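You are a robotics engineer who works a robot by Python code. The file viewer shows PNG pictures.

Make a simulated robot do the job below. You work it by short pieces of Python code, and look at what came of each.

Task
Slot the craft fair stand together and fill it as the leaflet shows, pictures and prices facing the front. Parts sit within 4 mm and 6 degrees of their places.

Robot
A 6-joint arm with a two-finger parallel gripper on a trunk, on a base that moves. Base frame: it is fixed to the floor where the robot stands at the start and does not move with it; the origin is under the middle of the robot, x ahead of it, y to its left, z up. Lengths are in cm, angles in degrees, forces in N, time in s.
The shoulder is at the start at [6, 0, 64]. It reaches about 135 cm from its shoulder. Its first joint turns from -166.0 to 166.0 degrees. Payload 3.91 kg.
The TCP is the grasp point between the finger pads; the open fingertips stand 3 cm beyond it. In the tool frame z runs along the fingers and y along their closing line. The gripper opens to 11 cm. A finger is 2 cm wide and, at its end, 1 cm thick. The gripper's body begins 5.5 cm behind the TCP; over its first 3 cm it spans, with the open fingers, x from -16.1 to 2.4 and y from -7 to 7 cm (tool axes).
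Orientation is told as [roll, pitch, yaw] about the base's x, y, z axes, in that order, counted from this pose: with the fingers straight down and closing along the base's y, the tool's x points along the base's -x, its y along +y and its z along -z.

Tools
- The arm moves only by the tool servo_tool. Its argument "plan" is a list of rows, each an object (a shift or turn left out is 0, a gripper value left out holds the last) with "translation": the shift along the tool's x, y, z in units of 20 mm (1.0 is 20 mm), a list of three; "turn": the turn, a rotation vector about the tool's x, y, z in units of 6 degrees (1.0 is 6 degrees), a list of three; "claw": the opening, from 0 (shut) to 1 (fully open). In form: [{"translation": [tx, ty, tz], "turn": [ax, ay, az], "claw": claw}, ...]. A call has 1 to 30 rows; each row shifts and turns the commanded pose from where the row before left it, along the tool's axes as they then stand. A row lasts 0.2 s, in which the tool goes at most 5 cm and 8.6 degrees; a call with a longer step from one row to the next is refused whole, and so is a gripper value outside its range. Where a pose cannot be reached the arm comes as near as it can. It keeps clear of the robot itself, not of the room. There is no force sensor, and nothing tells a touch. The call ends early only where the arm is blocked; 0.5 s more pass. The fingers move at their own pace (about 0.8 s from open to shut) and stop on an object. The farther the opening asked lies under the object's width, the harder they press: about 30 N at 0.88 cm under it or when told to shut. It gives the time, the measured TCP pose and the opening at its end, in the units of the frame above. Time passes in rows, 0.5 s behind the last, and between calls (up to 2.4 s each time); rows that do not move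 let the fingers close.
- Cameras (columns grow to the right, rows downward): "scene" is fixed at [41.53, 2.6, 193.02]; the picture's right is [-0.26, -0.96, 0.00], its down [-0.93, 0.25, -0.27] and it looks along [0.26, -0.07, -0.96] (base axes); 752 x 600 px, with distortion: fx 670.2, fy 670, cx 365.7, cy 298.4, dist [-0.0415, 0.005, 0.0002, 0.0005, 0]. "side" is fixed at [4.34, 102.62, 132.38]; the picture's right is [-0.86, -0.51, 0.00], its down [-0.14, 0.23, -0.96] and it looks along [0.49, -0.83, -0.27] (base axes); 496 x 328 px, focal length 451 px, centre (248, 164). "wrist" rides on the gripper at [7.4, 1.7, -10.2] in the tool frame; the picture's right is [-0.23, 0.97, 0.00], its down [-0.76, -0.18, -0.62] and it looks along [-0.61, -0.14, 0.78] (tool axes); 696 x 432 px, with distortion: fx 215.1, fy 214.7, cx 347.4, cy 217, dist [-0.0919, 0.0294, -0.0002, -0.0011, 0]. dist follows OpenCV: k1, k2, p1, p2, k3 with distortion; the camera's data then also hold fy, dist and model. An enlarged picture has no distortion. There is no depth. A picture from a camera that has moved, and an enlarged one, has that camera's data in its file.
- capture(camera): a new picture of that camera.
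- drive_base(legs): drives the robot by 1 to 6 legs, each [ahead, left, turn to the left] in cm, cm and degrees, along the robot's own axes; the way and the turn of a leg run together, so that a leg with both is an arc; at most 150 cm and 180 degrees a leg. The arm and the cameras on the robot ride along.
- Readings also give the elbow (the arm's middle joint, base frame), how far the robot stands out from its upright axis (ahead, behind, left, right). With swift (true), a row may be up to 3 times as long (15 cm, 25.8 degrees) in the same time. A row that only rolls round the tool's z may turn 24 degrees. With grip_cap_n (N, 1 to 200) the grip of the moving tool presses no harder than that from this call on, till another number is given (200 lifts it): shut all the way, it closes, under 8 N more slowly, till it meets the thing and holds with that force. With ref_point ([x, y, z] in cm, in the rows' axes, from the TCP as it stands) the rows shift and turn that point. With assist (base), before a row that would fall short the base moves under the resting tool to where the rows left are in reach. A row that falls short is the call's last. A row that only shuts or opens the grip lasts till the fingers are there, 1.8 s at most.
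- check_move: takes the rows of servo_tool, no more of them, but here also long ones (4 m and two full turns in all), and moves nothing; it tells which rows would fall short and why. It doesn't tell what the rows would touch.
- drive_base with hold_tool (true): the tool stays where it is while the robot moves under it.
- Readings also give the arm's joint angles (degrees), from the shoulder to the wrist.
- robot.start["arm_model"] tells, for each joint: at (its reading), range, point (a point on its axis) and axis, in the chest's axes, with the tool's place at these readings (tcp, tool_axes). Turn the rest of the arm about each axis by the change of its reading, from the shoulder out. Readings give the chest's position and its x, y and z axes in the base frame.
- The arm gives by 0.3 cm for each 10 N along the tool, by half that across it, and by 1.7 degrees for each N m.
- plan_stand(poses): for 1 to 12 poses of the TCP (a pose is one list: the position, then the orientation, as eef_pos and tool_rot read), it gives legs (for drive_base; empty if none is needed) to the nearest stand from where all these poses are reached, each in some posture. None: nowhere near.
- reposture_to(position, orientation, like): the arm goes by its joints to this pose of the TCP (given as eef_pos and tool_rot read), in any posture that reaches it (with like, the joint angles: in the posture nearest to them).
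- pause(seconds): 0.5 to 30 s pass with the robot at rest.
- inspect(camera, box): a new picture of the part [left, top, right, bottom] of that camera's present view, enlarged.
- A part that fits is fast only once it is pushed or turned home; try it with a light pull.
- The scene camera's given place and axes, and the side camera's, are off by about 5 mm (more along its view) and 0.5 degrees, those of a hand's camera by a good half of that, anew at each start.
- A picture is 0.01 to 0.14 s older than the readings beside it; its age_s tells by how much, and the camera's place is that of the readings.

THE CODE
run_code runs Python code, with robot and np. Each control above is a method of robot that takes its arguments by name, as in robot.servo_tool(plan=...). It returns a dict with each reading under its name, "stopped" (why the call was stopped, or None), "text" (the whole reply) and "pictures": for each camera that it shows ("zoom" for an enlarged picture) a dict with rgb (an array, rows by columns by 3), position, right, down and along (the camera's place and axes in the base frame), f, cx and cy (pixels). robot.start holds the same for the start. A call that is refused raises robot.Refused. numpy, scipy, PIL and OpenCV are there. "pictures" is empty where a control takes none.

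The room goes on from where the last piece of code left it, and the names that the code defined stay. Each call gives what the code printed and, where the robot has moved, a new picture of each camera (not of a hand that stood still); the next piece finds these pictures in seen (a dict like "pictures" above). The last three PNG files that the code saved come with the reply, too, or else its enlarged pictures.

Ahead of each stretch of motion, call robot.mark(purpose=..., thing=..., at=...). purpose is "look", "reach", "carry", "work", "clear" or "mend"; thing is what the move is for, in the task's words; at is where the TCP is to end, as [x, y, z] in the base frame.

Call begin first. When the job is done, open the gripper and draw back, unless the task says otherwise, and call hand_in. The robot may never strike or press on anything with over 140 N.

Request:
begin()

```text
The code runs in /workdir/runs/start0.
time_s: 0.0
eef_pos: [36.61, -43.15, 112.72]
tool_rot: [0.0, 0.0, 0.1]
grip_width: 11.02
joint angles: [54.7, -5.8, 0.0, 90.1, 0.1, 95.6, -54.7]
elbow: [5.08, 1.3, 123.21]
robot x, y, heading: [-0.11, -0.24, -0.1]
stands out: [52.9, 30.5, 30.5, 50.1]
chest position: [6.04, -0.06, 63.97]
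chest axes: [[1.0, 0.0, -0.0019], [0.0, 1.0, 0.0013], [0.0019, -0.0013, 1.0]]
at 0 s; pictures: scene, wrist, side
```

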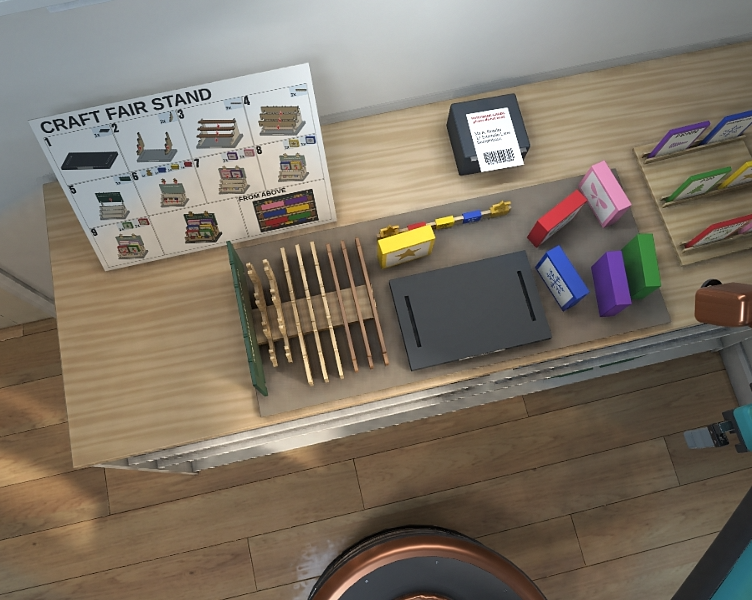

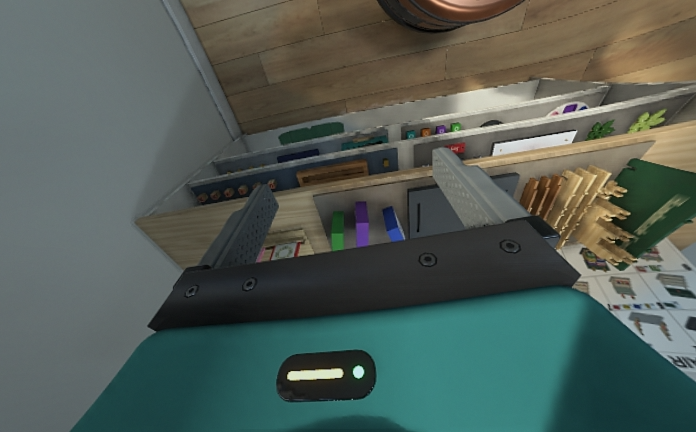

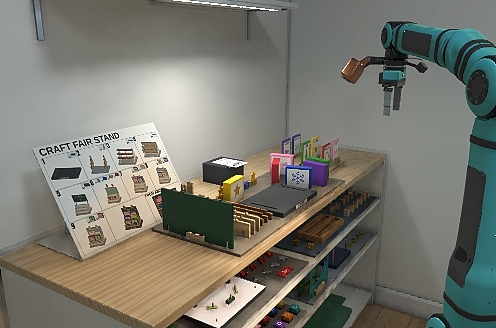

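```python
from PIL import Image
import cv2
def save(p,name):
    Image.fromarray(p['rgb'] if isinstance(p,dict) else p).save(name)
print(robot.start.keys())
print(robot.start['arm_model'])
r=robot.inspect(camera='scene',box=[20,55,350,280])
z=r['pictures']['zoom']; print(z['rgb'].shape,{k:v for k,v in z.items() if k!='rgb'})
save(z,'a.png')
r=robot.inspect(camera='side',box=[25,115,195,265]); save(r['pictures']['zoom'],'b.png')
r=robot.inspect(camera='scene',box=[215,150,680,420]); save(r['pictures']['zoom'],'c.png')
print(r['text'])
```

```text
dict_keys(['stopped', 'text', 'time_s', 'eef_pos', 'tool_rot', 'grip_width', 'joint angles', 'elbow', 'robot x, y, heading', 'stands out', 'chest position', 'chest axes', 'pictures', 'arm_model'])
{'at': [54.73, -5.78, 0.0, 90.14, 0.06, 95.56, -54.7], 'range': [[-164.0, 164.0], [-84.0, 118.0], [0.0, 0.0], [2.0, 147.0], [-164.0, 164.0], [-115.0, 115.0], [-172.0, 172.0]], 'point': [[-0.09, 0.06, -14.94], [-0.12, 0.08, 0.06], [-1.19, 1.57, 17.75], [-1.02, 1.27, 59.5], [8.77, -12.58, 65.86], [30.14, -42.81, 69.59], [30.17, -42.82, 62.59]], 'axis': [[0.0019, -0.0013, -1.0], [0.8165, 0.5774, 0.0008], [0.0, 0.0, 0.0], [0.8165, 0.5774, 0.0008], [0.5744, -0.8124, 0.1003], [0.8164, 0.5775, 0.0019], [0.0035, -0.0017, -1.0]], 'slides': [False, False, False, False, False, False, False], 'tcp': [30.21, -42.84, 49.09], 'tool_axes': [[-1.0, 0.0005, -0.0035], [0.0005, 1.0, -0.0017], [0.0035, -0.0017, -1.0]]}
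(599, 752, 3) {'position': array([ 41.53,   2.6 , 193.02]), 'right': array([-0.2623, -0.965 ,  0.    ]), 'down': array([-0.9291,  0.2525, -0.27  ]), 'along': array([ 0.2606, -0.0708, -0.9629]), 'f': 1499.4, 'cx': 786.9, 'cy': 597.2, 'age_s': 0.077}
1.60 times; it has an f, cx and cy of its own
at 0 s; pictures: a.png, b.png, c.png
```

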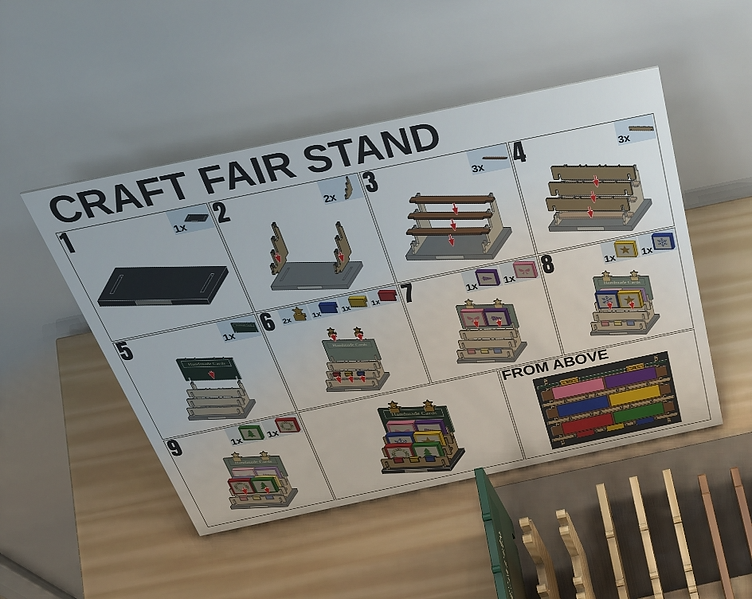

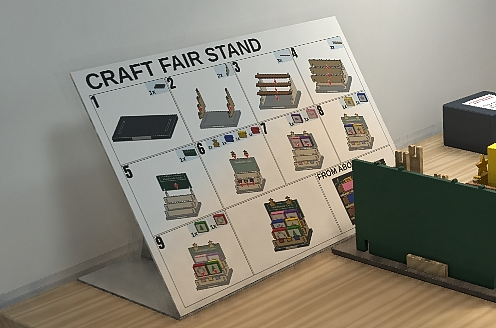

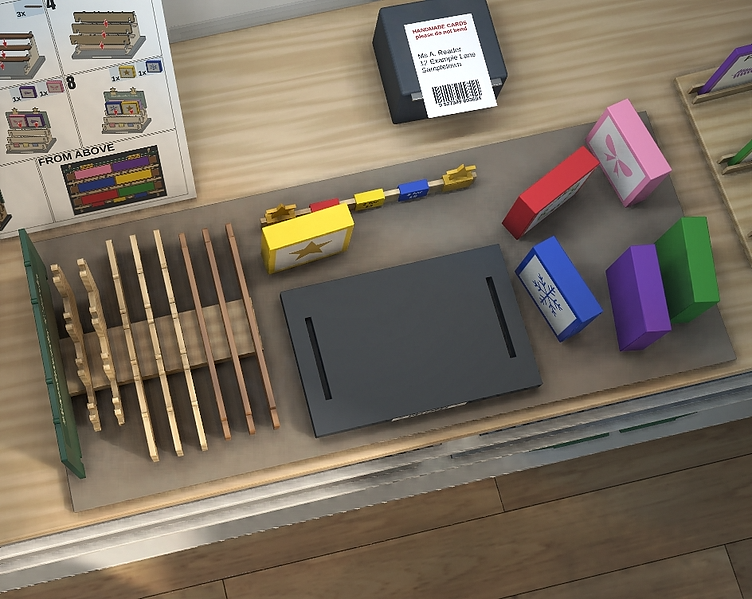

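```python
def zoom(cam,box,name=None):
    r=robot.inspect(camera=cam,box=list(map(float,box)))
    p=r['pictures']['zoom']
    if name: save(p,name)
    return p
zoom('scene',[115,120,190,180],'a.png')
zoom('scene',[180,100,255,160],'b.png')
zoom('scene',[243,88,318,148],'c.png')
```

```text
at 0 s; pictures: a.png, b.png, c.png
```

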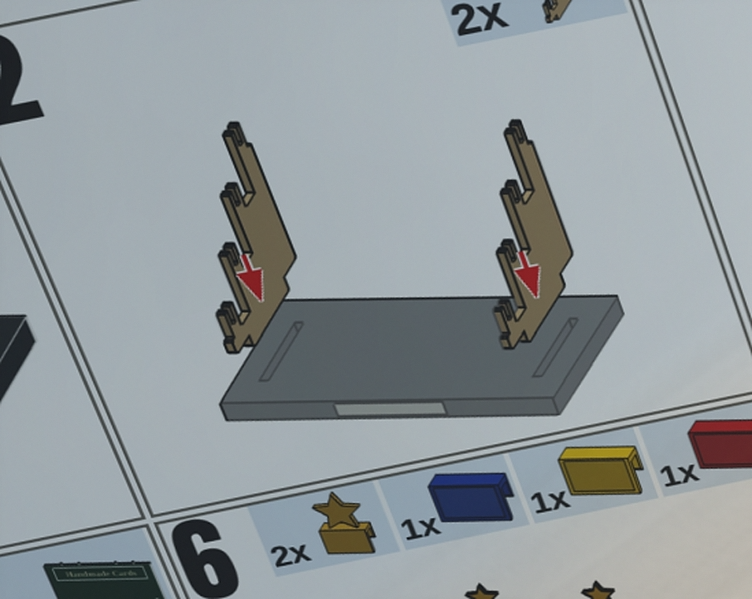

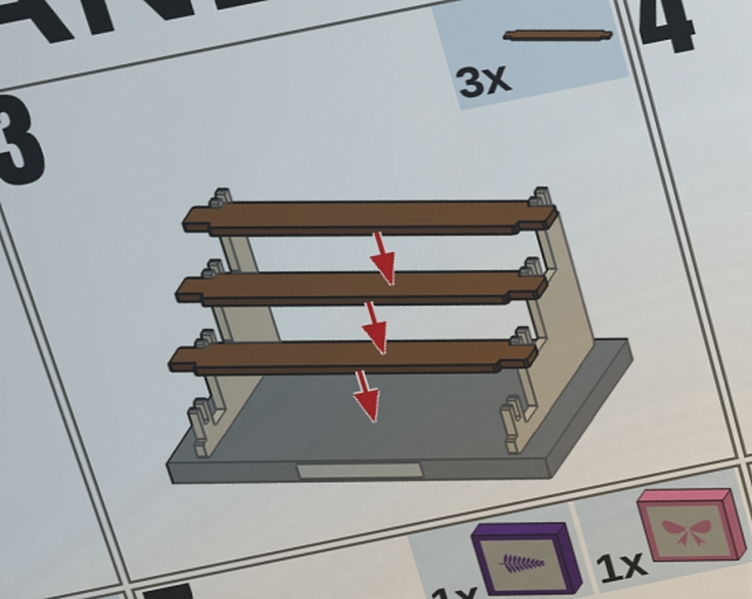

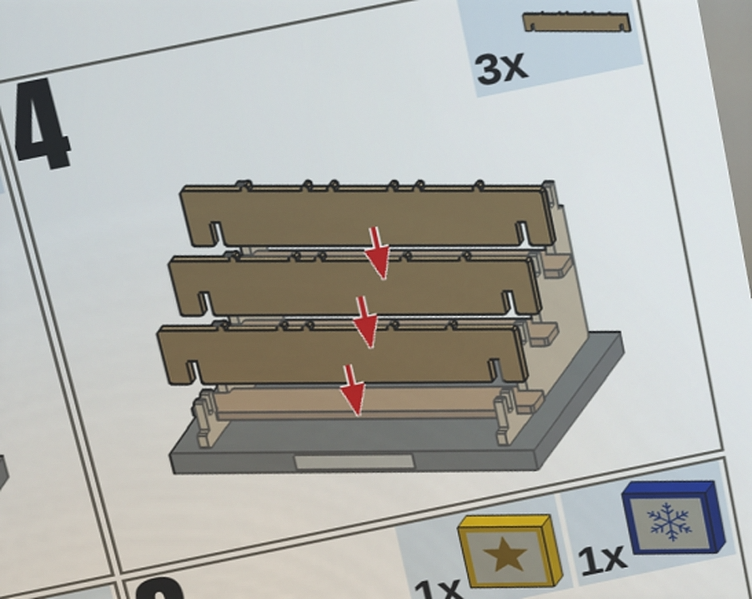

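```python
zoom('scene',[70,170,145,230],'a.png')
zoom('scene',[130,155,205,215],'b.png')
zoom('scene',[190,143,265,203],'c.png')
```

```text
at 0 s; pictures: a.png, b.png, c.png
```

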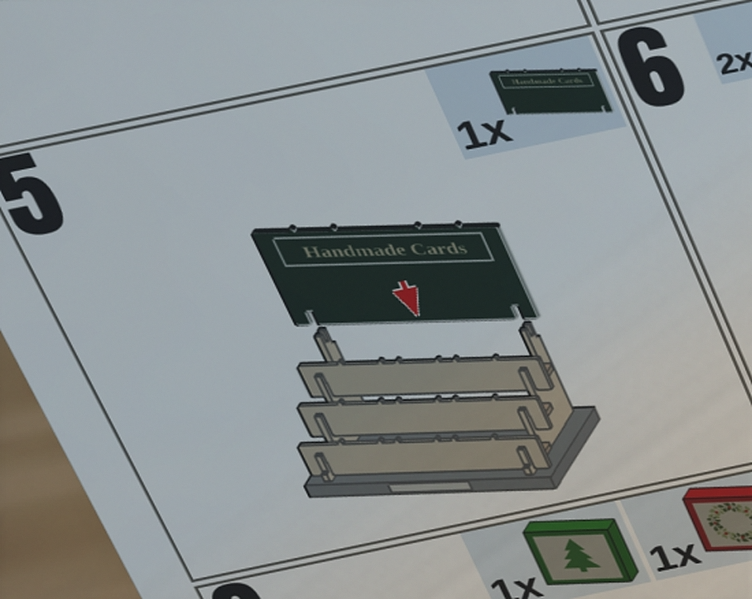

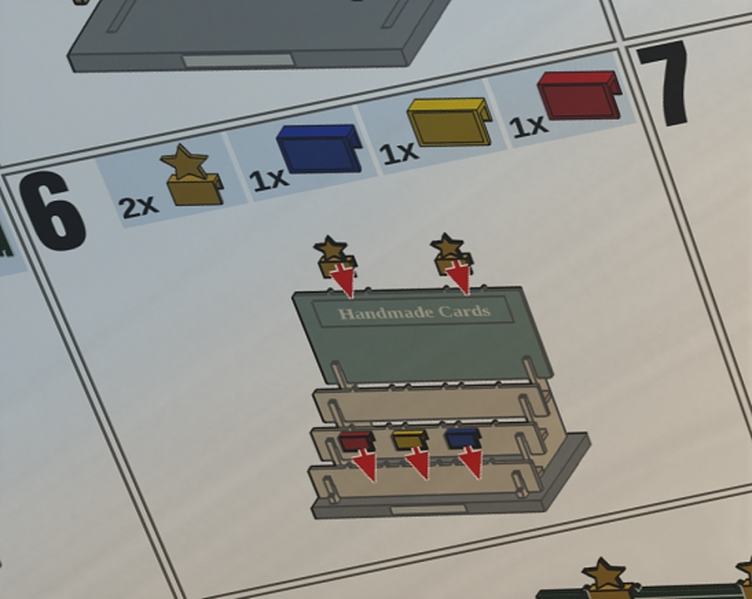

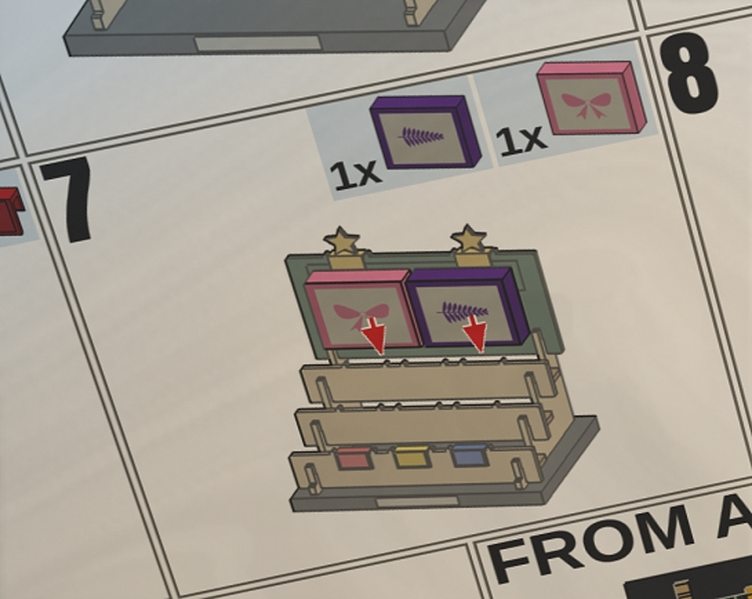

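```python
zoom('scene',[252,130,327,190],'a.png')
zoom('scene',[165,195,240,255],'b.png')
zoom('scene',[245,177,325,241],'c.png')
```

```text
at 0 s; pictures: a.png, b.png, c.png
```

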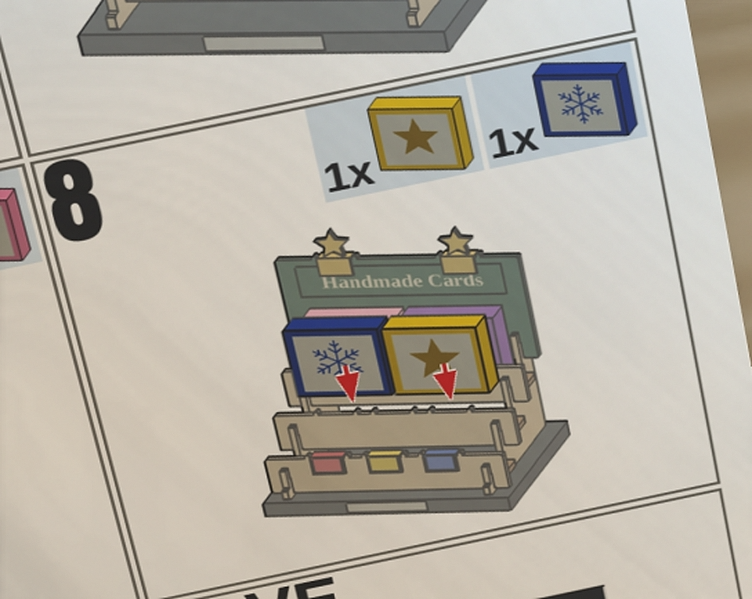

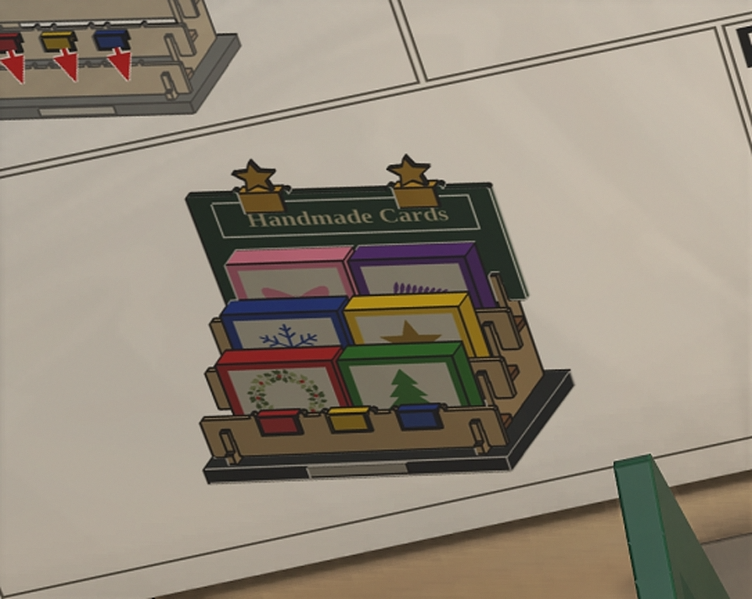

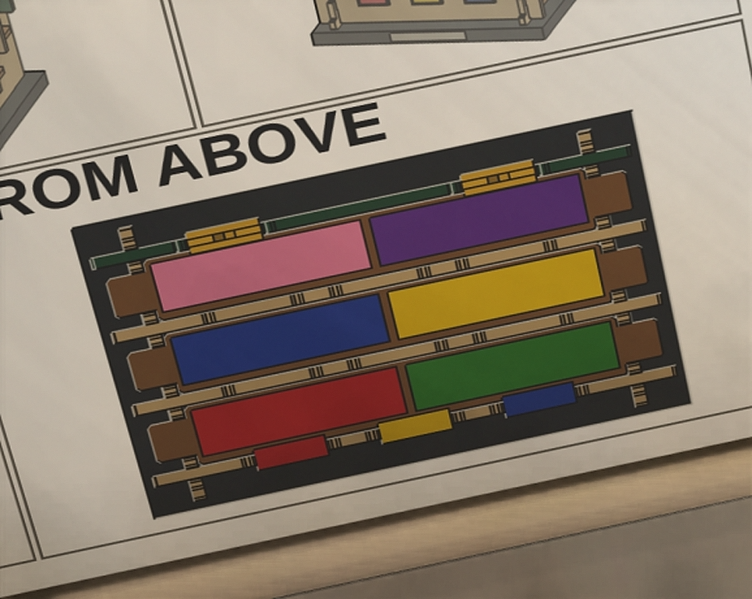

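```python
zoom('scene',[100,210,175,270],'d.png')
zoom('scene',[215,230,410,400],'a.png')
zoom('side',[150,175,290,267],'b.png')
zoom('side',[210,140,350,232],'c.png')
```

```text
at 0 s; pictures: a.png, b.png, c.png
```

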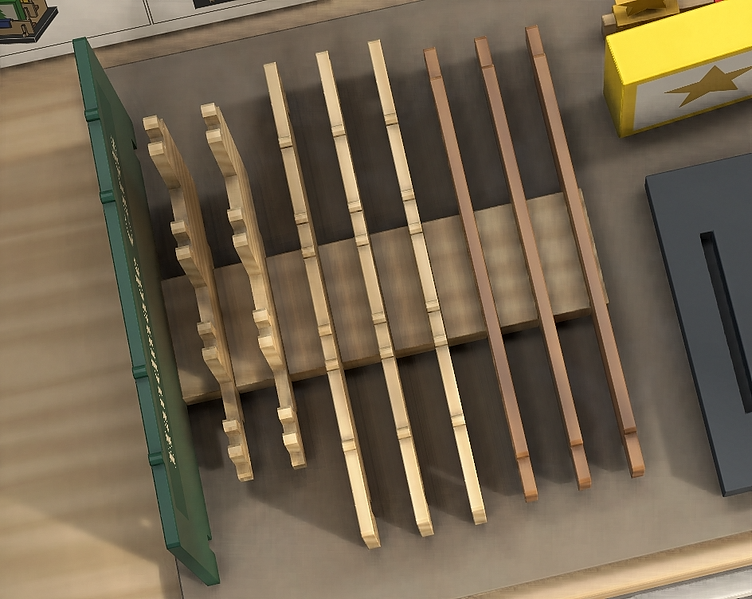

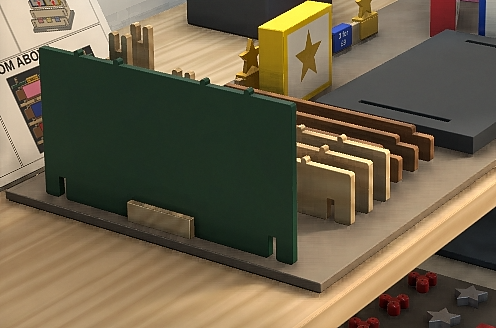

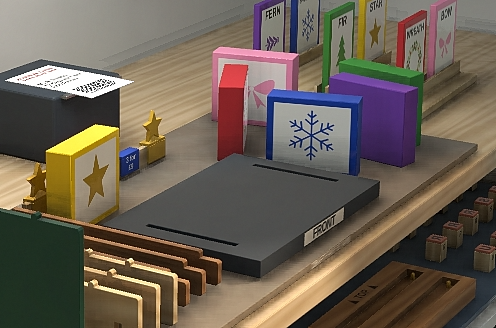

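```python
zoom('scene',[370,170,520,290],'a.png')
zoom('scene',[510,155,670,325],'b.png')
zoom('scene',[380,235,560,379],'c.png')
```

```text
at 0 s; pictures: a.png, b.png, c.png
```

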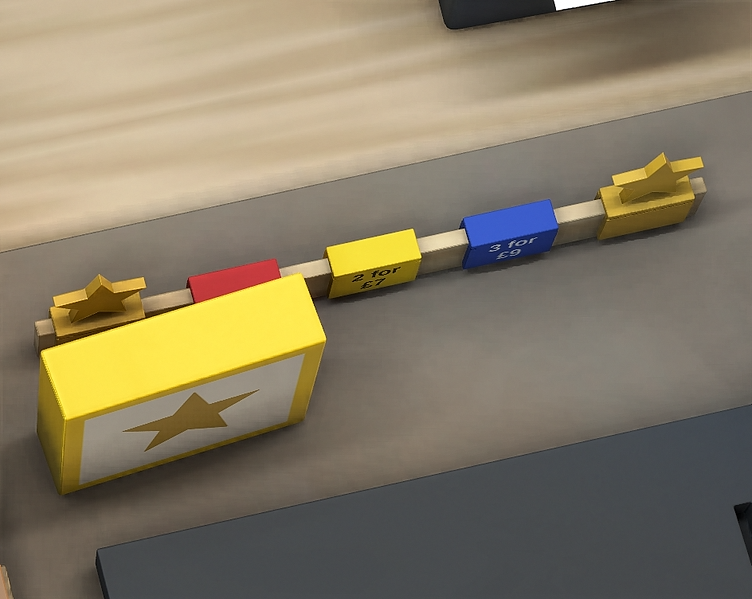

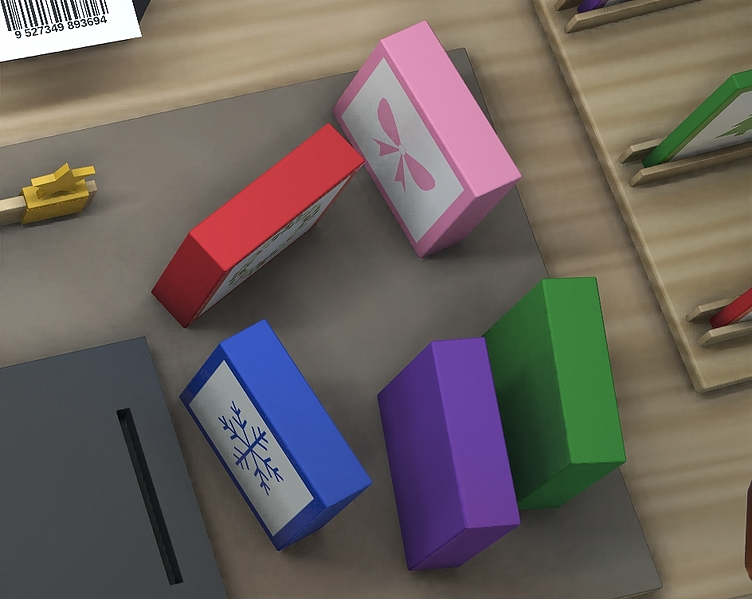

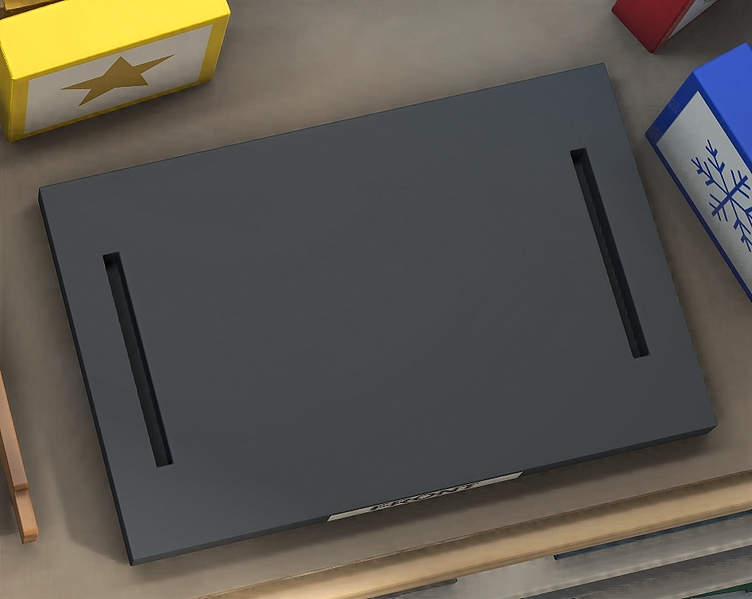

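```python
zoom('scene',[100,210,175,270],'a.png')
zoom('side',[210,160,270,200],'b.png')
zoom('scene',[430,190,520,240],'c.png')
```

```text
at 0 s; pictures: a.png, b.png, c.png
```

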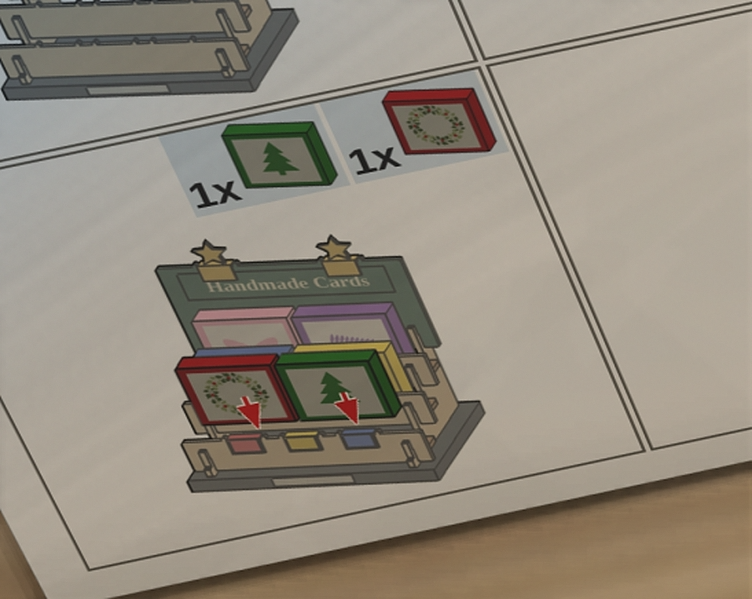

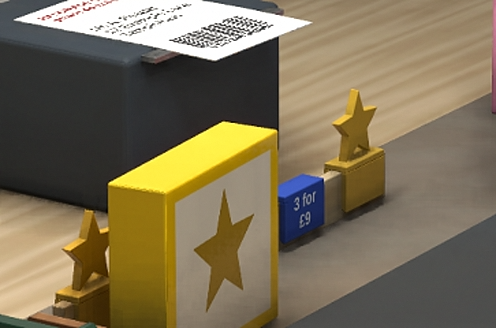

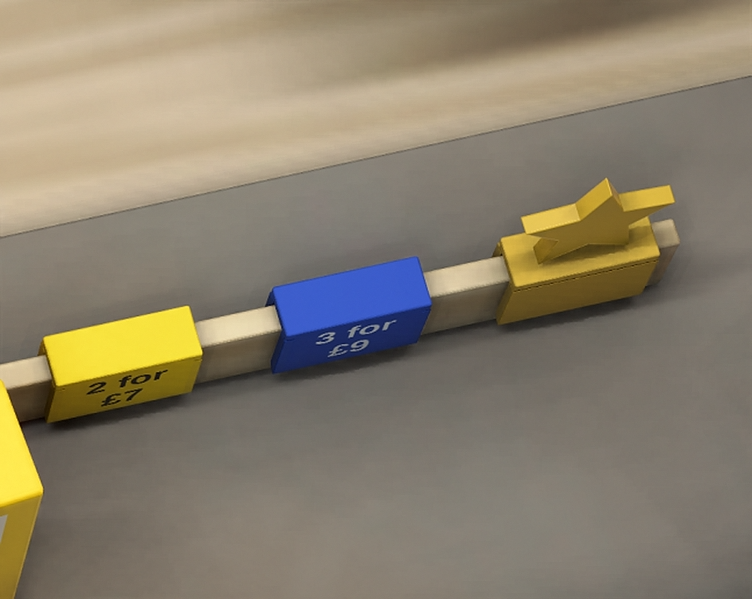

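```python
from scipy.spatial.transform import Rotation as Rot
from scipy.optimize import least_squares
np.set_printoptions(precision=3,suppress=True,linewidth=150)
def ray(p,u,v):
    if p.get('dist') is not None:
        K=np.array([[p['f'],0,p['cx']],[0,p.get('fy',p['f']),p['cy']],[0,0,1.]])
        x,y=cv2.undistortPointsIter(np.array([[[u,v]]],float),K,np.array(p['dist'],float),None,None,(cv2.TERM_CRITERIA_COUNT|cv2.TERM_CRITERIA_EPS,50,1e-9))[0,0]
    else:
        x,y=(u-p['cx'])/p['f'],(v-p['cy'])/p['f']
    d=p['right']*x+p['down']*y+p['along']
    return np.array(p['position'],float),d/np.linalg.norm(d)
def proj(p,X):
    X=np.atleast_2d(np.array(X,float))-p['position']
    c=np.stack([X@p['right'],X@p['down'],X@p['along']],1)
    if p.get('dist') is not None:
        K=np.array([[p['f'],0,p['cx']],[0,p.get('fy',p['f']),p['cy']],[0,0,1.]])
        return cv2.projectPoints(c,np.zeros(3),np.zeros(3),K,np.array(p['dist'],float))[0][:,0]
    return np.stack([p['cx']+p['f']*c[:,0]/c[:,2],p['cy']+p['f']*c[:,1]/c[:,2]],1)
def onz(p,u,v,z):
    o,d=ray(p,u,v); return o+d*(z-o[2])/d[2]
def onpl(p,u,v,P,n):
    o,d=ray(p,u,v); n=np.array(n,float); return o+d*((np.array(P)-o)@n)/(d@n)
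def tri(obs):
    A=np.zeros((3,3));b=np.zeros(3);rs=[]
    for p,u,v in obs:
        o,d=ray(p,u,v);M=np.eye(3)-np.outer(d,d);A+=M;b+=M@o;rs.append((o,M))
    X=np.linalg.solve(A,b)
    return X,[round(float(np.linalg.norm(M@(X-o))),2) for o,M in rs]
print({k:v for k,v in robot.start['pictures']['scene'].items() if k!='rgb'})
print({k:v for k,v in robot.start['pictures']['wrist'].items() if k!='rgb'})
sb=zoom('scene',[380,235,560,379]); db=zoom('side',[210,140,350,232])
print(tri([(sb,717,425),(db,381,180)]),tri([(sb,133,560),(db,261,262)]),tri([(sb,603,64),(db,235,153)]))
sr=zoom('scene',[215,230,410,400]); dr=zoom('side',[150,175,290,267])
print('header',tri([(sr,73,39),(dr,39,47)]),tri([(sr,167,547),(dr,289,102)]))
zoom('side',[225,195,285,235],'a.png')
zoom('side',[165,175,225,215],'b.png')
zoom('side',[205,215,275,262],'c.png')
```

```text
{'position': array([ 41.53,   2.6 , 193.02]), 'right': array([-0.262, -0.965,  0.   ]), 'down': array([-0.929,  0.253, -0.27 ]), 'along': array([ 0.261, -0.071, -0.963]), 'f': 670.2, 'cx': 365.7, 'cy': 298.4, 'fy': 670.0, 'dist': array([-0.042,  0.005,  0.   ,  0.001,  0.   ]), 'model': 'radial', 'age_s': 0.077}
{'position': array([ 29.26, -41.48, 122.91]), 'right': array([0.228, 0.974, 0.001]), 'down': array([ 0.76 , -0.179,  0.625]), 'along': array([ 0.608, -0.142, -0.781]), 'f': 215.1, 'cx': 347.4, 'cy': 217.0, 'fy': 214.7, 'dist': array([-0.092,  0.029, -0.   , -0.001,  0.   ]), 'model': 'radial', 'age_s': 0.038}
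(array([ 57.232, -33.844,  82.656]), [0.7, 0.7]) (array([58.043, -9.451, 82.507]), [0.57, 0.57]) (array([ 73.222, -34.468,  82.474]), [0.69, 0.69])
header (array([83.947, 14.382, 92.875]), [0.36, 0.36]) (array([60.354, 15.295, 93.223]), [0.48, 0.48])
at 0 s; pictures: a.png, b.png, c.png
```

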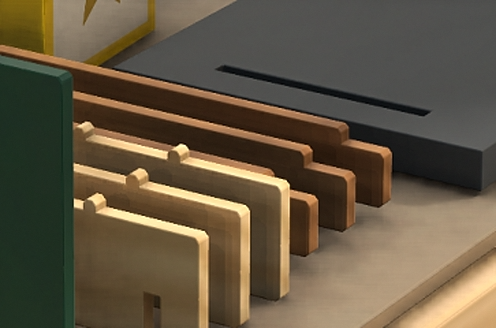

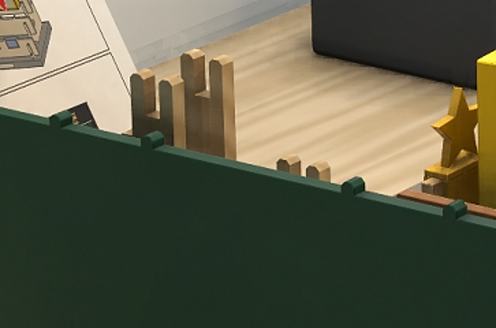

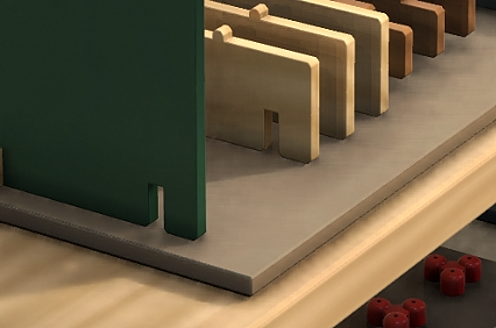

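```python
w0a=zoom('wrist',[310,150,540,260],'a.png')
s0g=zoom('scene',[672,390,752,460],'b.png')
d0g=zoom('side',[330,30,440,125],'c.png')
```

```text
at 0 s; pictures: a.png, b.png, c.png
```

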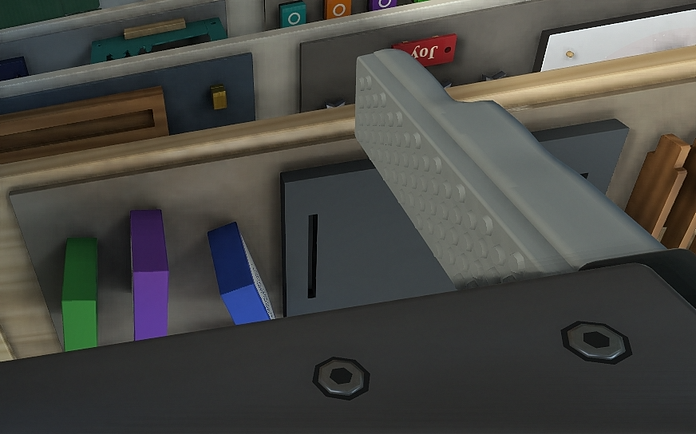

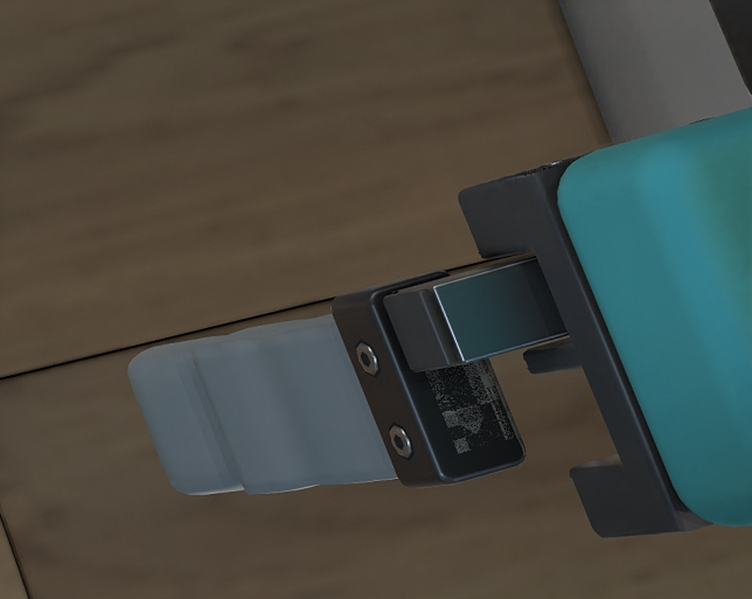

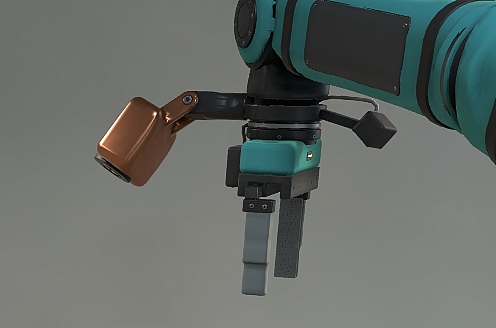

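```python
d0f=zoom('side',[365,60,425,120],'a.png')
w0b=zoom('wrist',[170,160,330,290],'b.png')
w0c=zoom('wrist',[500,130,696,280],'c.png')
def Rtool(rpy):
    return Rot.from_euler('xyz',rpy,degrees=True).as_matrix()@np.diag([-1.,1,-1])
P0=np.array(robot.start['eef_pos']);R0=Rtool(robot.start['tool_rot'])
print(P0,robot.start['tool_rot'])
for sy in (1,-1):
  for sx in (1,-1):
    for y in (5.5,6.5):
      X=P0+R0@np.array([sx*1,sy*y,3])
      print(sx,sy*y,proj(d0f,X),proj(s0g,X),proj(w0a,X),proj(w0b,X))
```

```text
[ 36.61 -43.15 112.72] [0.0, 0.0, 0.1]
1 5.5 [[245.541 300.629]] [[222.154 452.996]] [[339.934  68.701]] [[927.418 -14.237]]
1 6.5 [[241.226 303.18 ]] [[158.27  471.539]] [[386.694  58.532]] [[979.042 -25.464]]
-1 5.5 [[209.284 297.648]] [[168.497 318.447]] [[339.902 146.703]] [[927.383  71.881]]
-1 6.5 [[204.782 300.164]] [[104.972 336.755]] [[382.79  138.134]] [[974.732  62.421]]
1 -5.5 [[289.784 274.465]] [[917.581 251.145]] [[-116.356  167.934]] [[423.654  95.32 ]]
1 -6.5 [[293.536 272.246]] [[980.146 232.985]] [[-153.197  175.946]] [[382.979 104.166]]
-1 -5.5 [[255.472 271.842]] [[860.057 119.139]] [[-82.553 231.104]] [[460.973 165.064]]
-1 -6.5 [[259.389 269.653]] [[922.278 101.207]] [[-116.978  237.982]] [[422.966 172.657]]
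at 0 s; pictures: a.png, b.png, c.png
```

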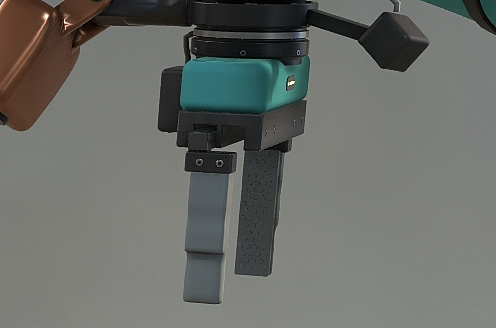

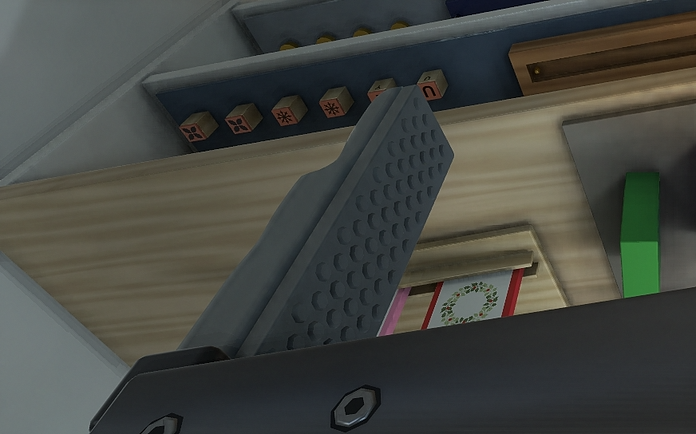

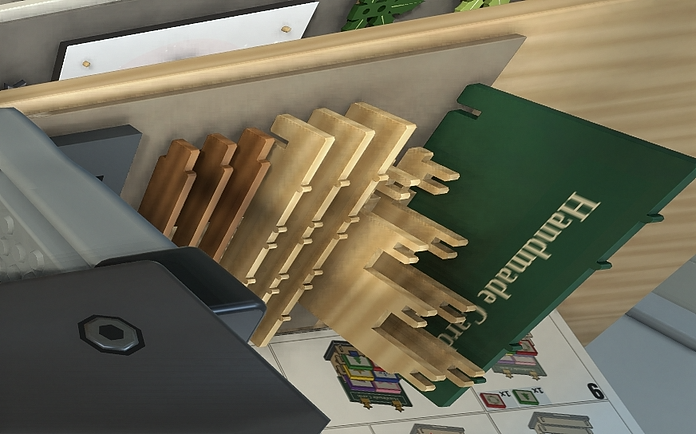

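```python
w0d=zoom('wrist',[560,160,660,255],'a.png')
s0p=zoom('scene',[225,245,325,375],'b.png')
w0e=zoom('wrist',[505,155,605,217],'c.png')
```

```text
at 0 s; pictures: a.png, b.png, c.png
```

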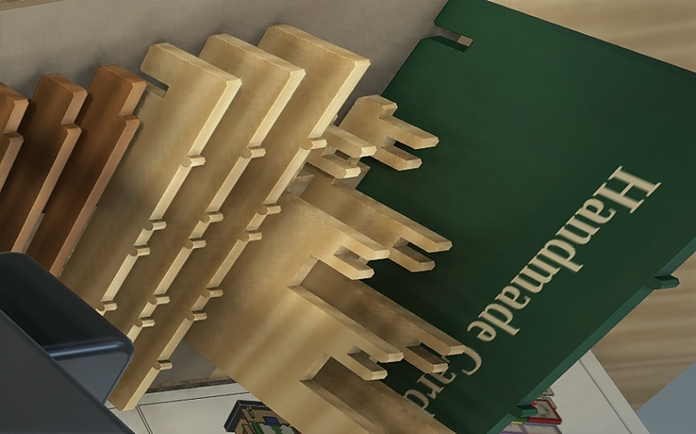

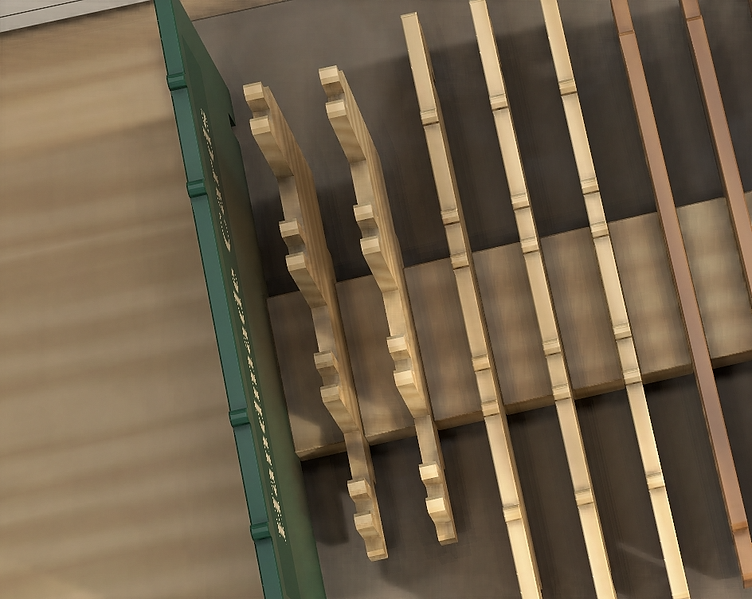

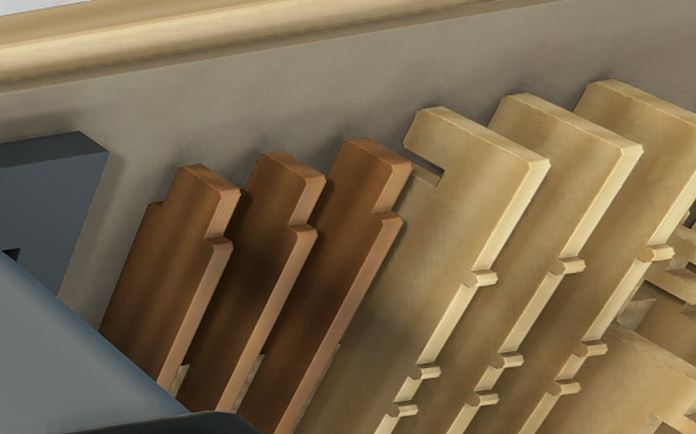

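```python
from PIL import ImageDraw
NOM={k:{kk:vv for kk,vv in v.items() if kk!='rgb'} for k,v in robot.start['pictures'].items()}
SZ={'scene':(752,600),'side':(496,328),'wrist':(696,432)}
STOP=0; POSE={0:(P0,R0)}; WN={0:NOM['wrist']}
_zoom=zoom
def zoom(cam,box,name=None):
    p=_zoom(cam,box,name); p['cam']=cam; p['stop']=STOP; return p
for n in 'sb sr s0g s0p'.split(): globals()[n].update(cam='scene',stop=0)
for n in 'db dr d0g d0f'.split(): globals()[n].update(cam='side',stop=0)
for n in 'w0a w0b w0c w0d w0e'.split(): globals()[n].update(cam='wrist',stop=0)
def nomcam(cam): return WN[STOP] if cam=='wrist' else NOM[cam]
def montage(items,name,T=300,ncol=4,half=16):
    # items: (cam, X or (u,v), label)
    nrow=(len(items)+ncol-1)//ncol
    M=np.zeros((nrow*T,ncol*T,3),np.uint8);tiles=[]
    for i,it in enumerate(items):
        cam,X,lab=it[:3]; h=it[3] if len(it)>3 else half
        uv=np.array(X,float) if len(X)==2 else proj(nomcam(cam),X)[0]
        W,H=SZ[cam]
        u=min(max(uv[0],h),W-h);v=min(max(uv[1],h),H-h)
        p=zoom(cam,[u-h,v-h,u+h,v+h])
        im=p['rgb'];hh,ww=im.shape[:2];s=min(hh,ww);x0=(ww-s)//2;y0=(hh-s)//2
        k=T/s
        t=cv2.resize(im[y0:y0+s,x0:x0+s],(T,T),interpolation=cv2.INTER_AREA)
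        ox,oy=(i%ncol)*T,(i//ncol)*T
        M[oy:oy+T,ox:ox+T]=t
        q=dict(p);q['f']=p['f']*k;q['cx']=(p['cx']-x0+.5)*k-.5+ox;q['cy']=(p['cy']-y0+.5)*k-.5+oy;q['rgb']=M;q['lab']=lab;q['rect']=(ox,oy,T)
        tiles.append(q)
    im=Image.fromarray(M);d=ImageDraw.Draw(im)
    for q in tiles:
        ox,oy,T=q['rect'];d.rectangle([ox,oy,ox+T,oy+T],outline=(255,255,255));d.text((ox+4,oy+3),q['cam']+' '+q['lab'],fill=(255,60,60))
    im.save(name)
    return tiles
def tile(tiles,u,v):
    for q in tiles:
        ox,oy,T=q['rect']
        if ox<=u<ox+T and oy<=v<oy+T: return q
def px(p,u,v,cam=None):
    o,d=ray(p,u,v); return tuple(proj(nomcam(p['cam']),o+d*100)[0])
sc=[('B_FL',px(sb,133,560)),('B_FR',px(sb,717,425)),('B_BR',px(sb,603,64)),('B_BL',px(sb,39,187)),('M_FL',(261,416)),('M_FR',(669,323)),('M_BR',(615,168)),('H_B',px(sr,80,39)),('H_F',px(sr,172,547)),('pur',(617,303)),('grn',(645,288)),('blu',(578,295))]
m1=montage([('scene',uv,l) for l,uv in sc],'a.png')
sd=[('B_FL',px(db,261,262)),('B_FR',px(db,381,180)),('B_BR',px(db,235,153)),('M_FL',px(dr,321,285)),('M_FR',px(db,478,145)),('M_BL',px(dr,6,194)),('H_B',px(dr,42,46)),('H_F',px(dr,292,101)),('pur',px(db,408,92)),('grn',px(db,420,75)),('blu',px(db,358,99)),('H_Fb',px(dr,292,260))]
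m2=montage([('side',uv,l) for l,uv in sd],'b.png',half=12)
wr=[('B_FL',px(w0c,141,133)),('B_FR',px(w0a,285,181)),('slotR',px(w0a,313,220)),('slotRb',px(w0a,313,295)),('M_FL',px(w0c,526,35)),('M_FR',px(w0a,10,192)),('H_B',px(w0c,440,405)),('H_Fb',px(w0c,475,86)),('pur',px(w0a,150,271)),('grn',px(w0a,80,302)),('blu',px(w0a,235,290)),('fingR',px(w0a,365,90))]
m3=montage([('wrist',uv,l) for l,uv in wr],'c.png',half=18)
```

```text
at 0 s; pictures: a.png, b.png, c.png
```

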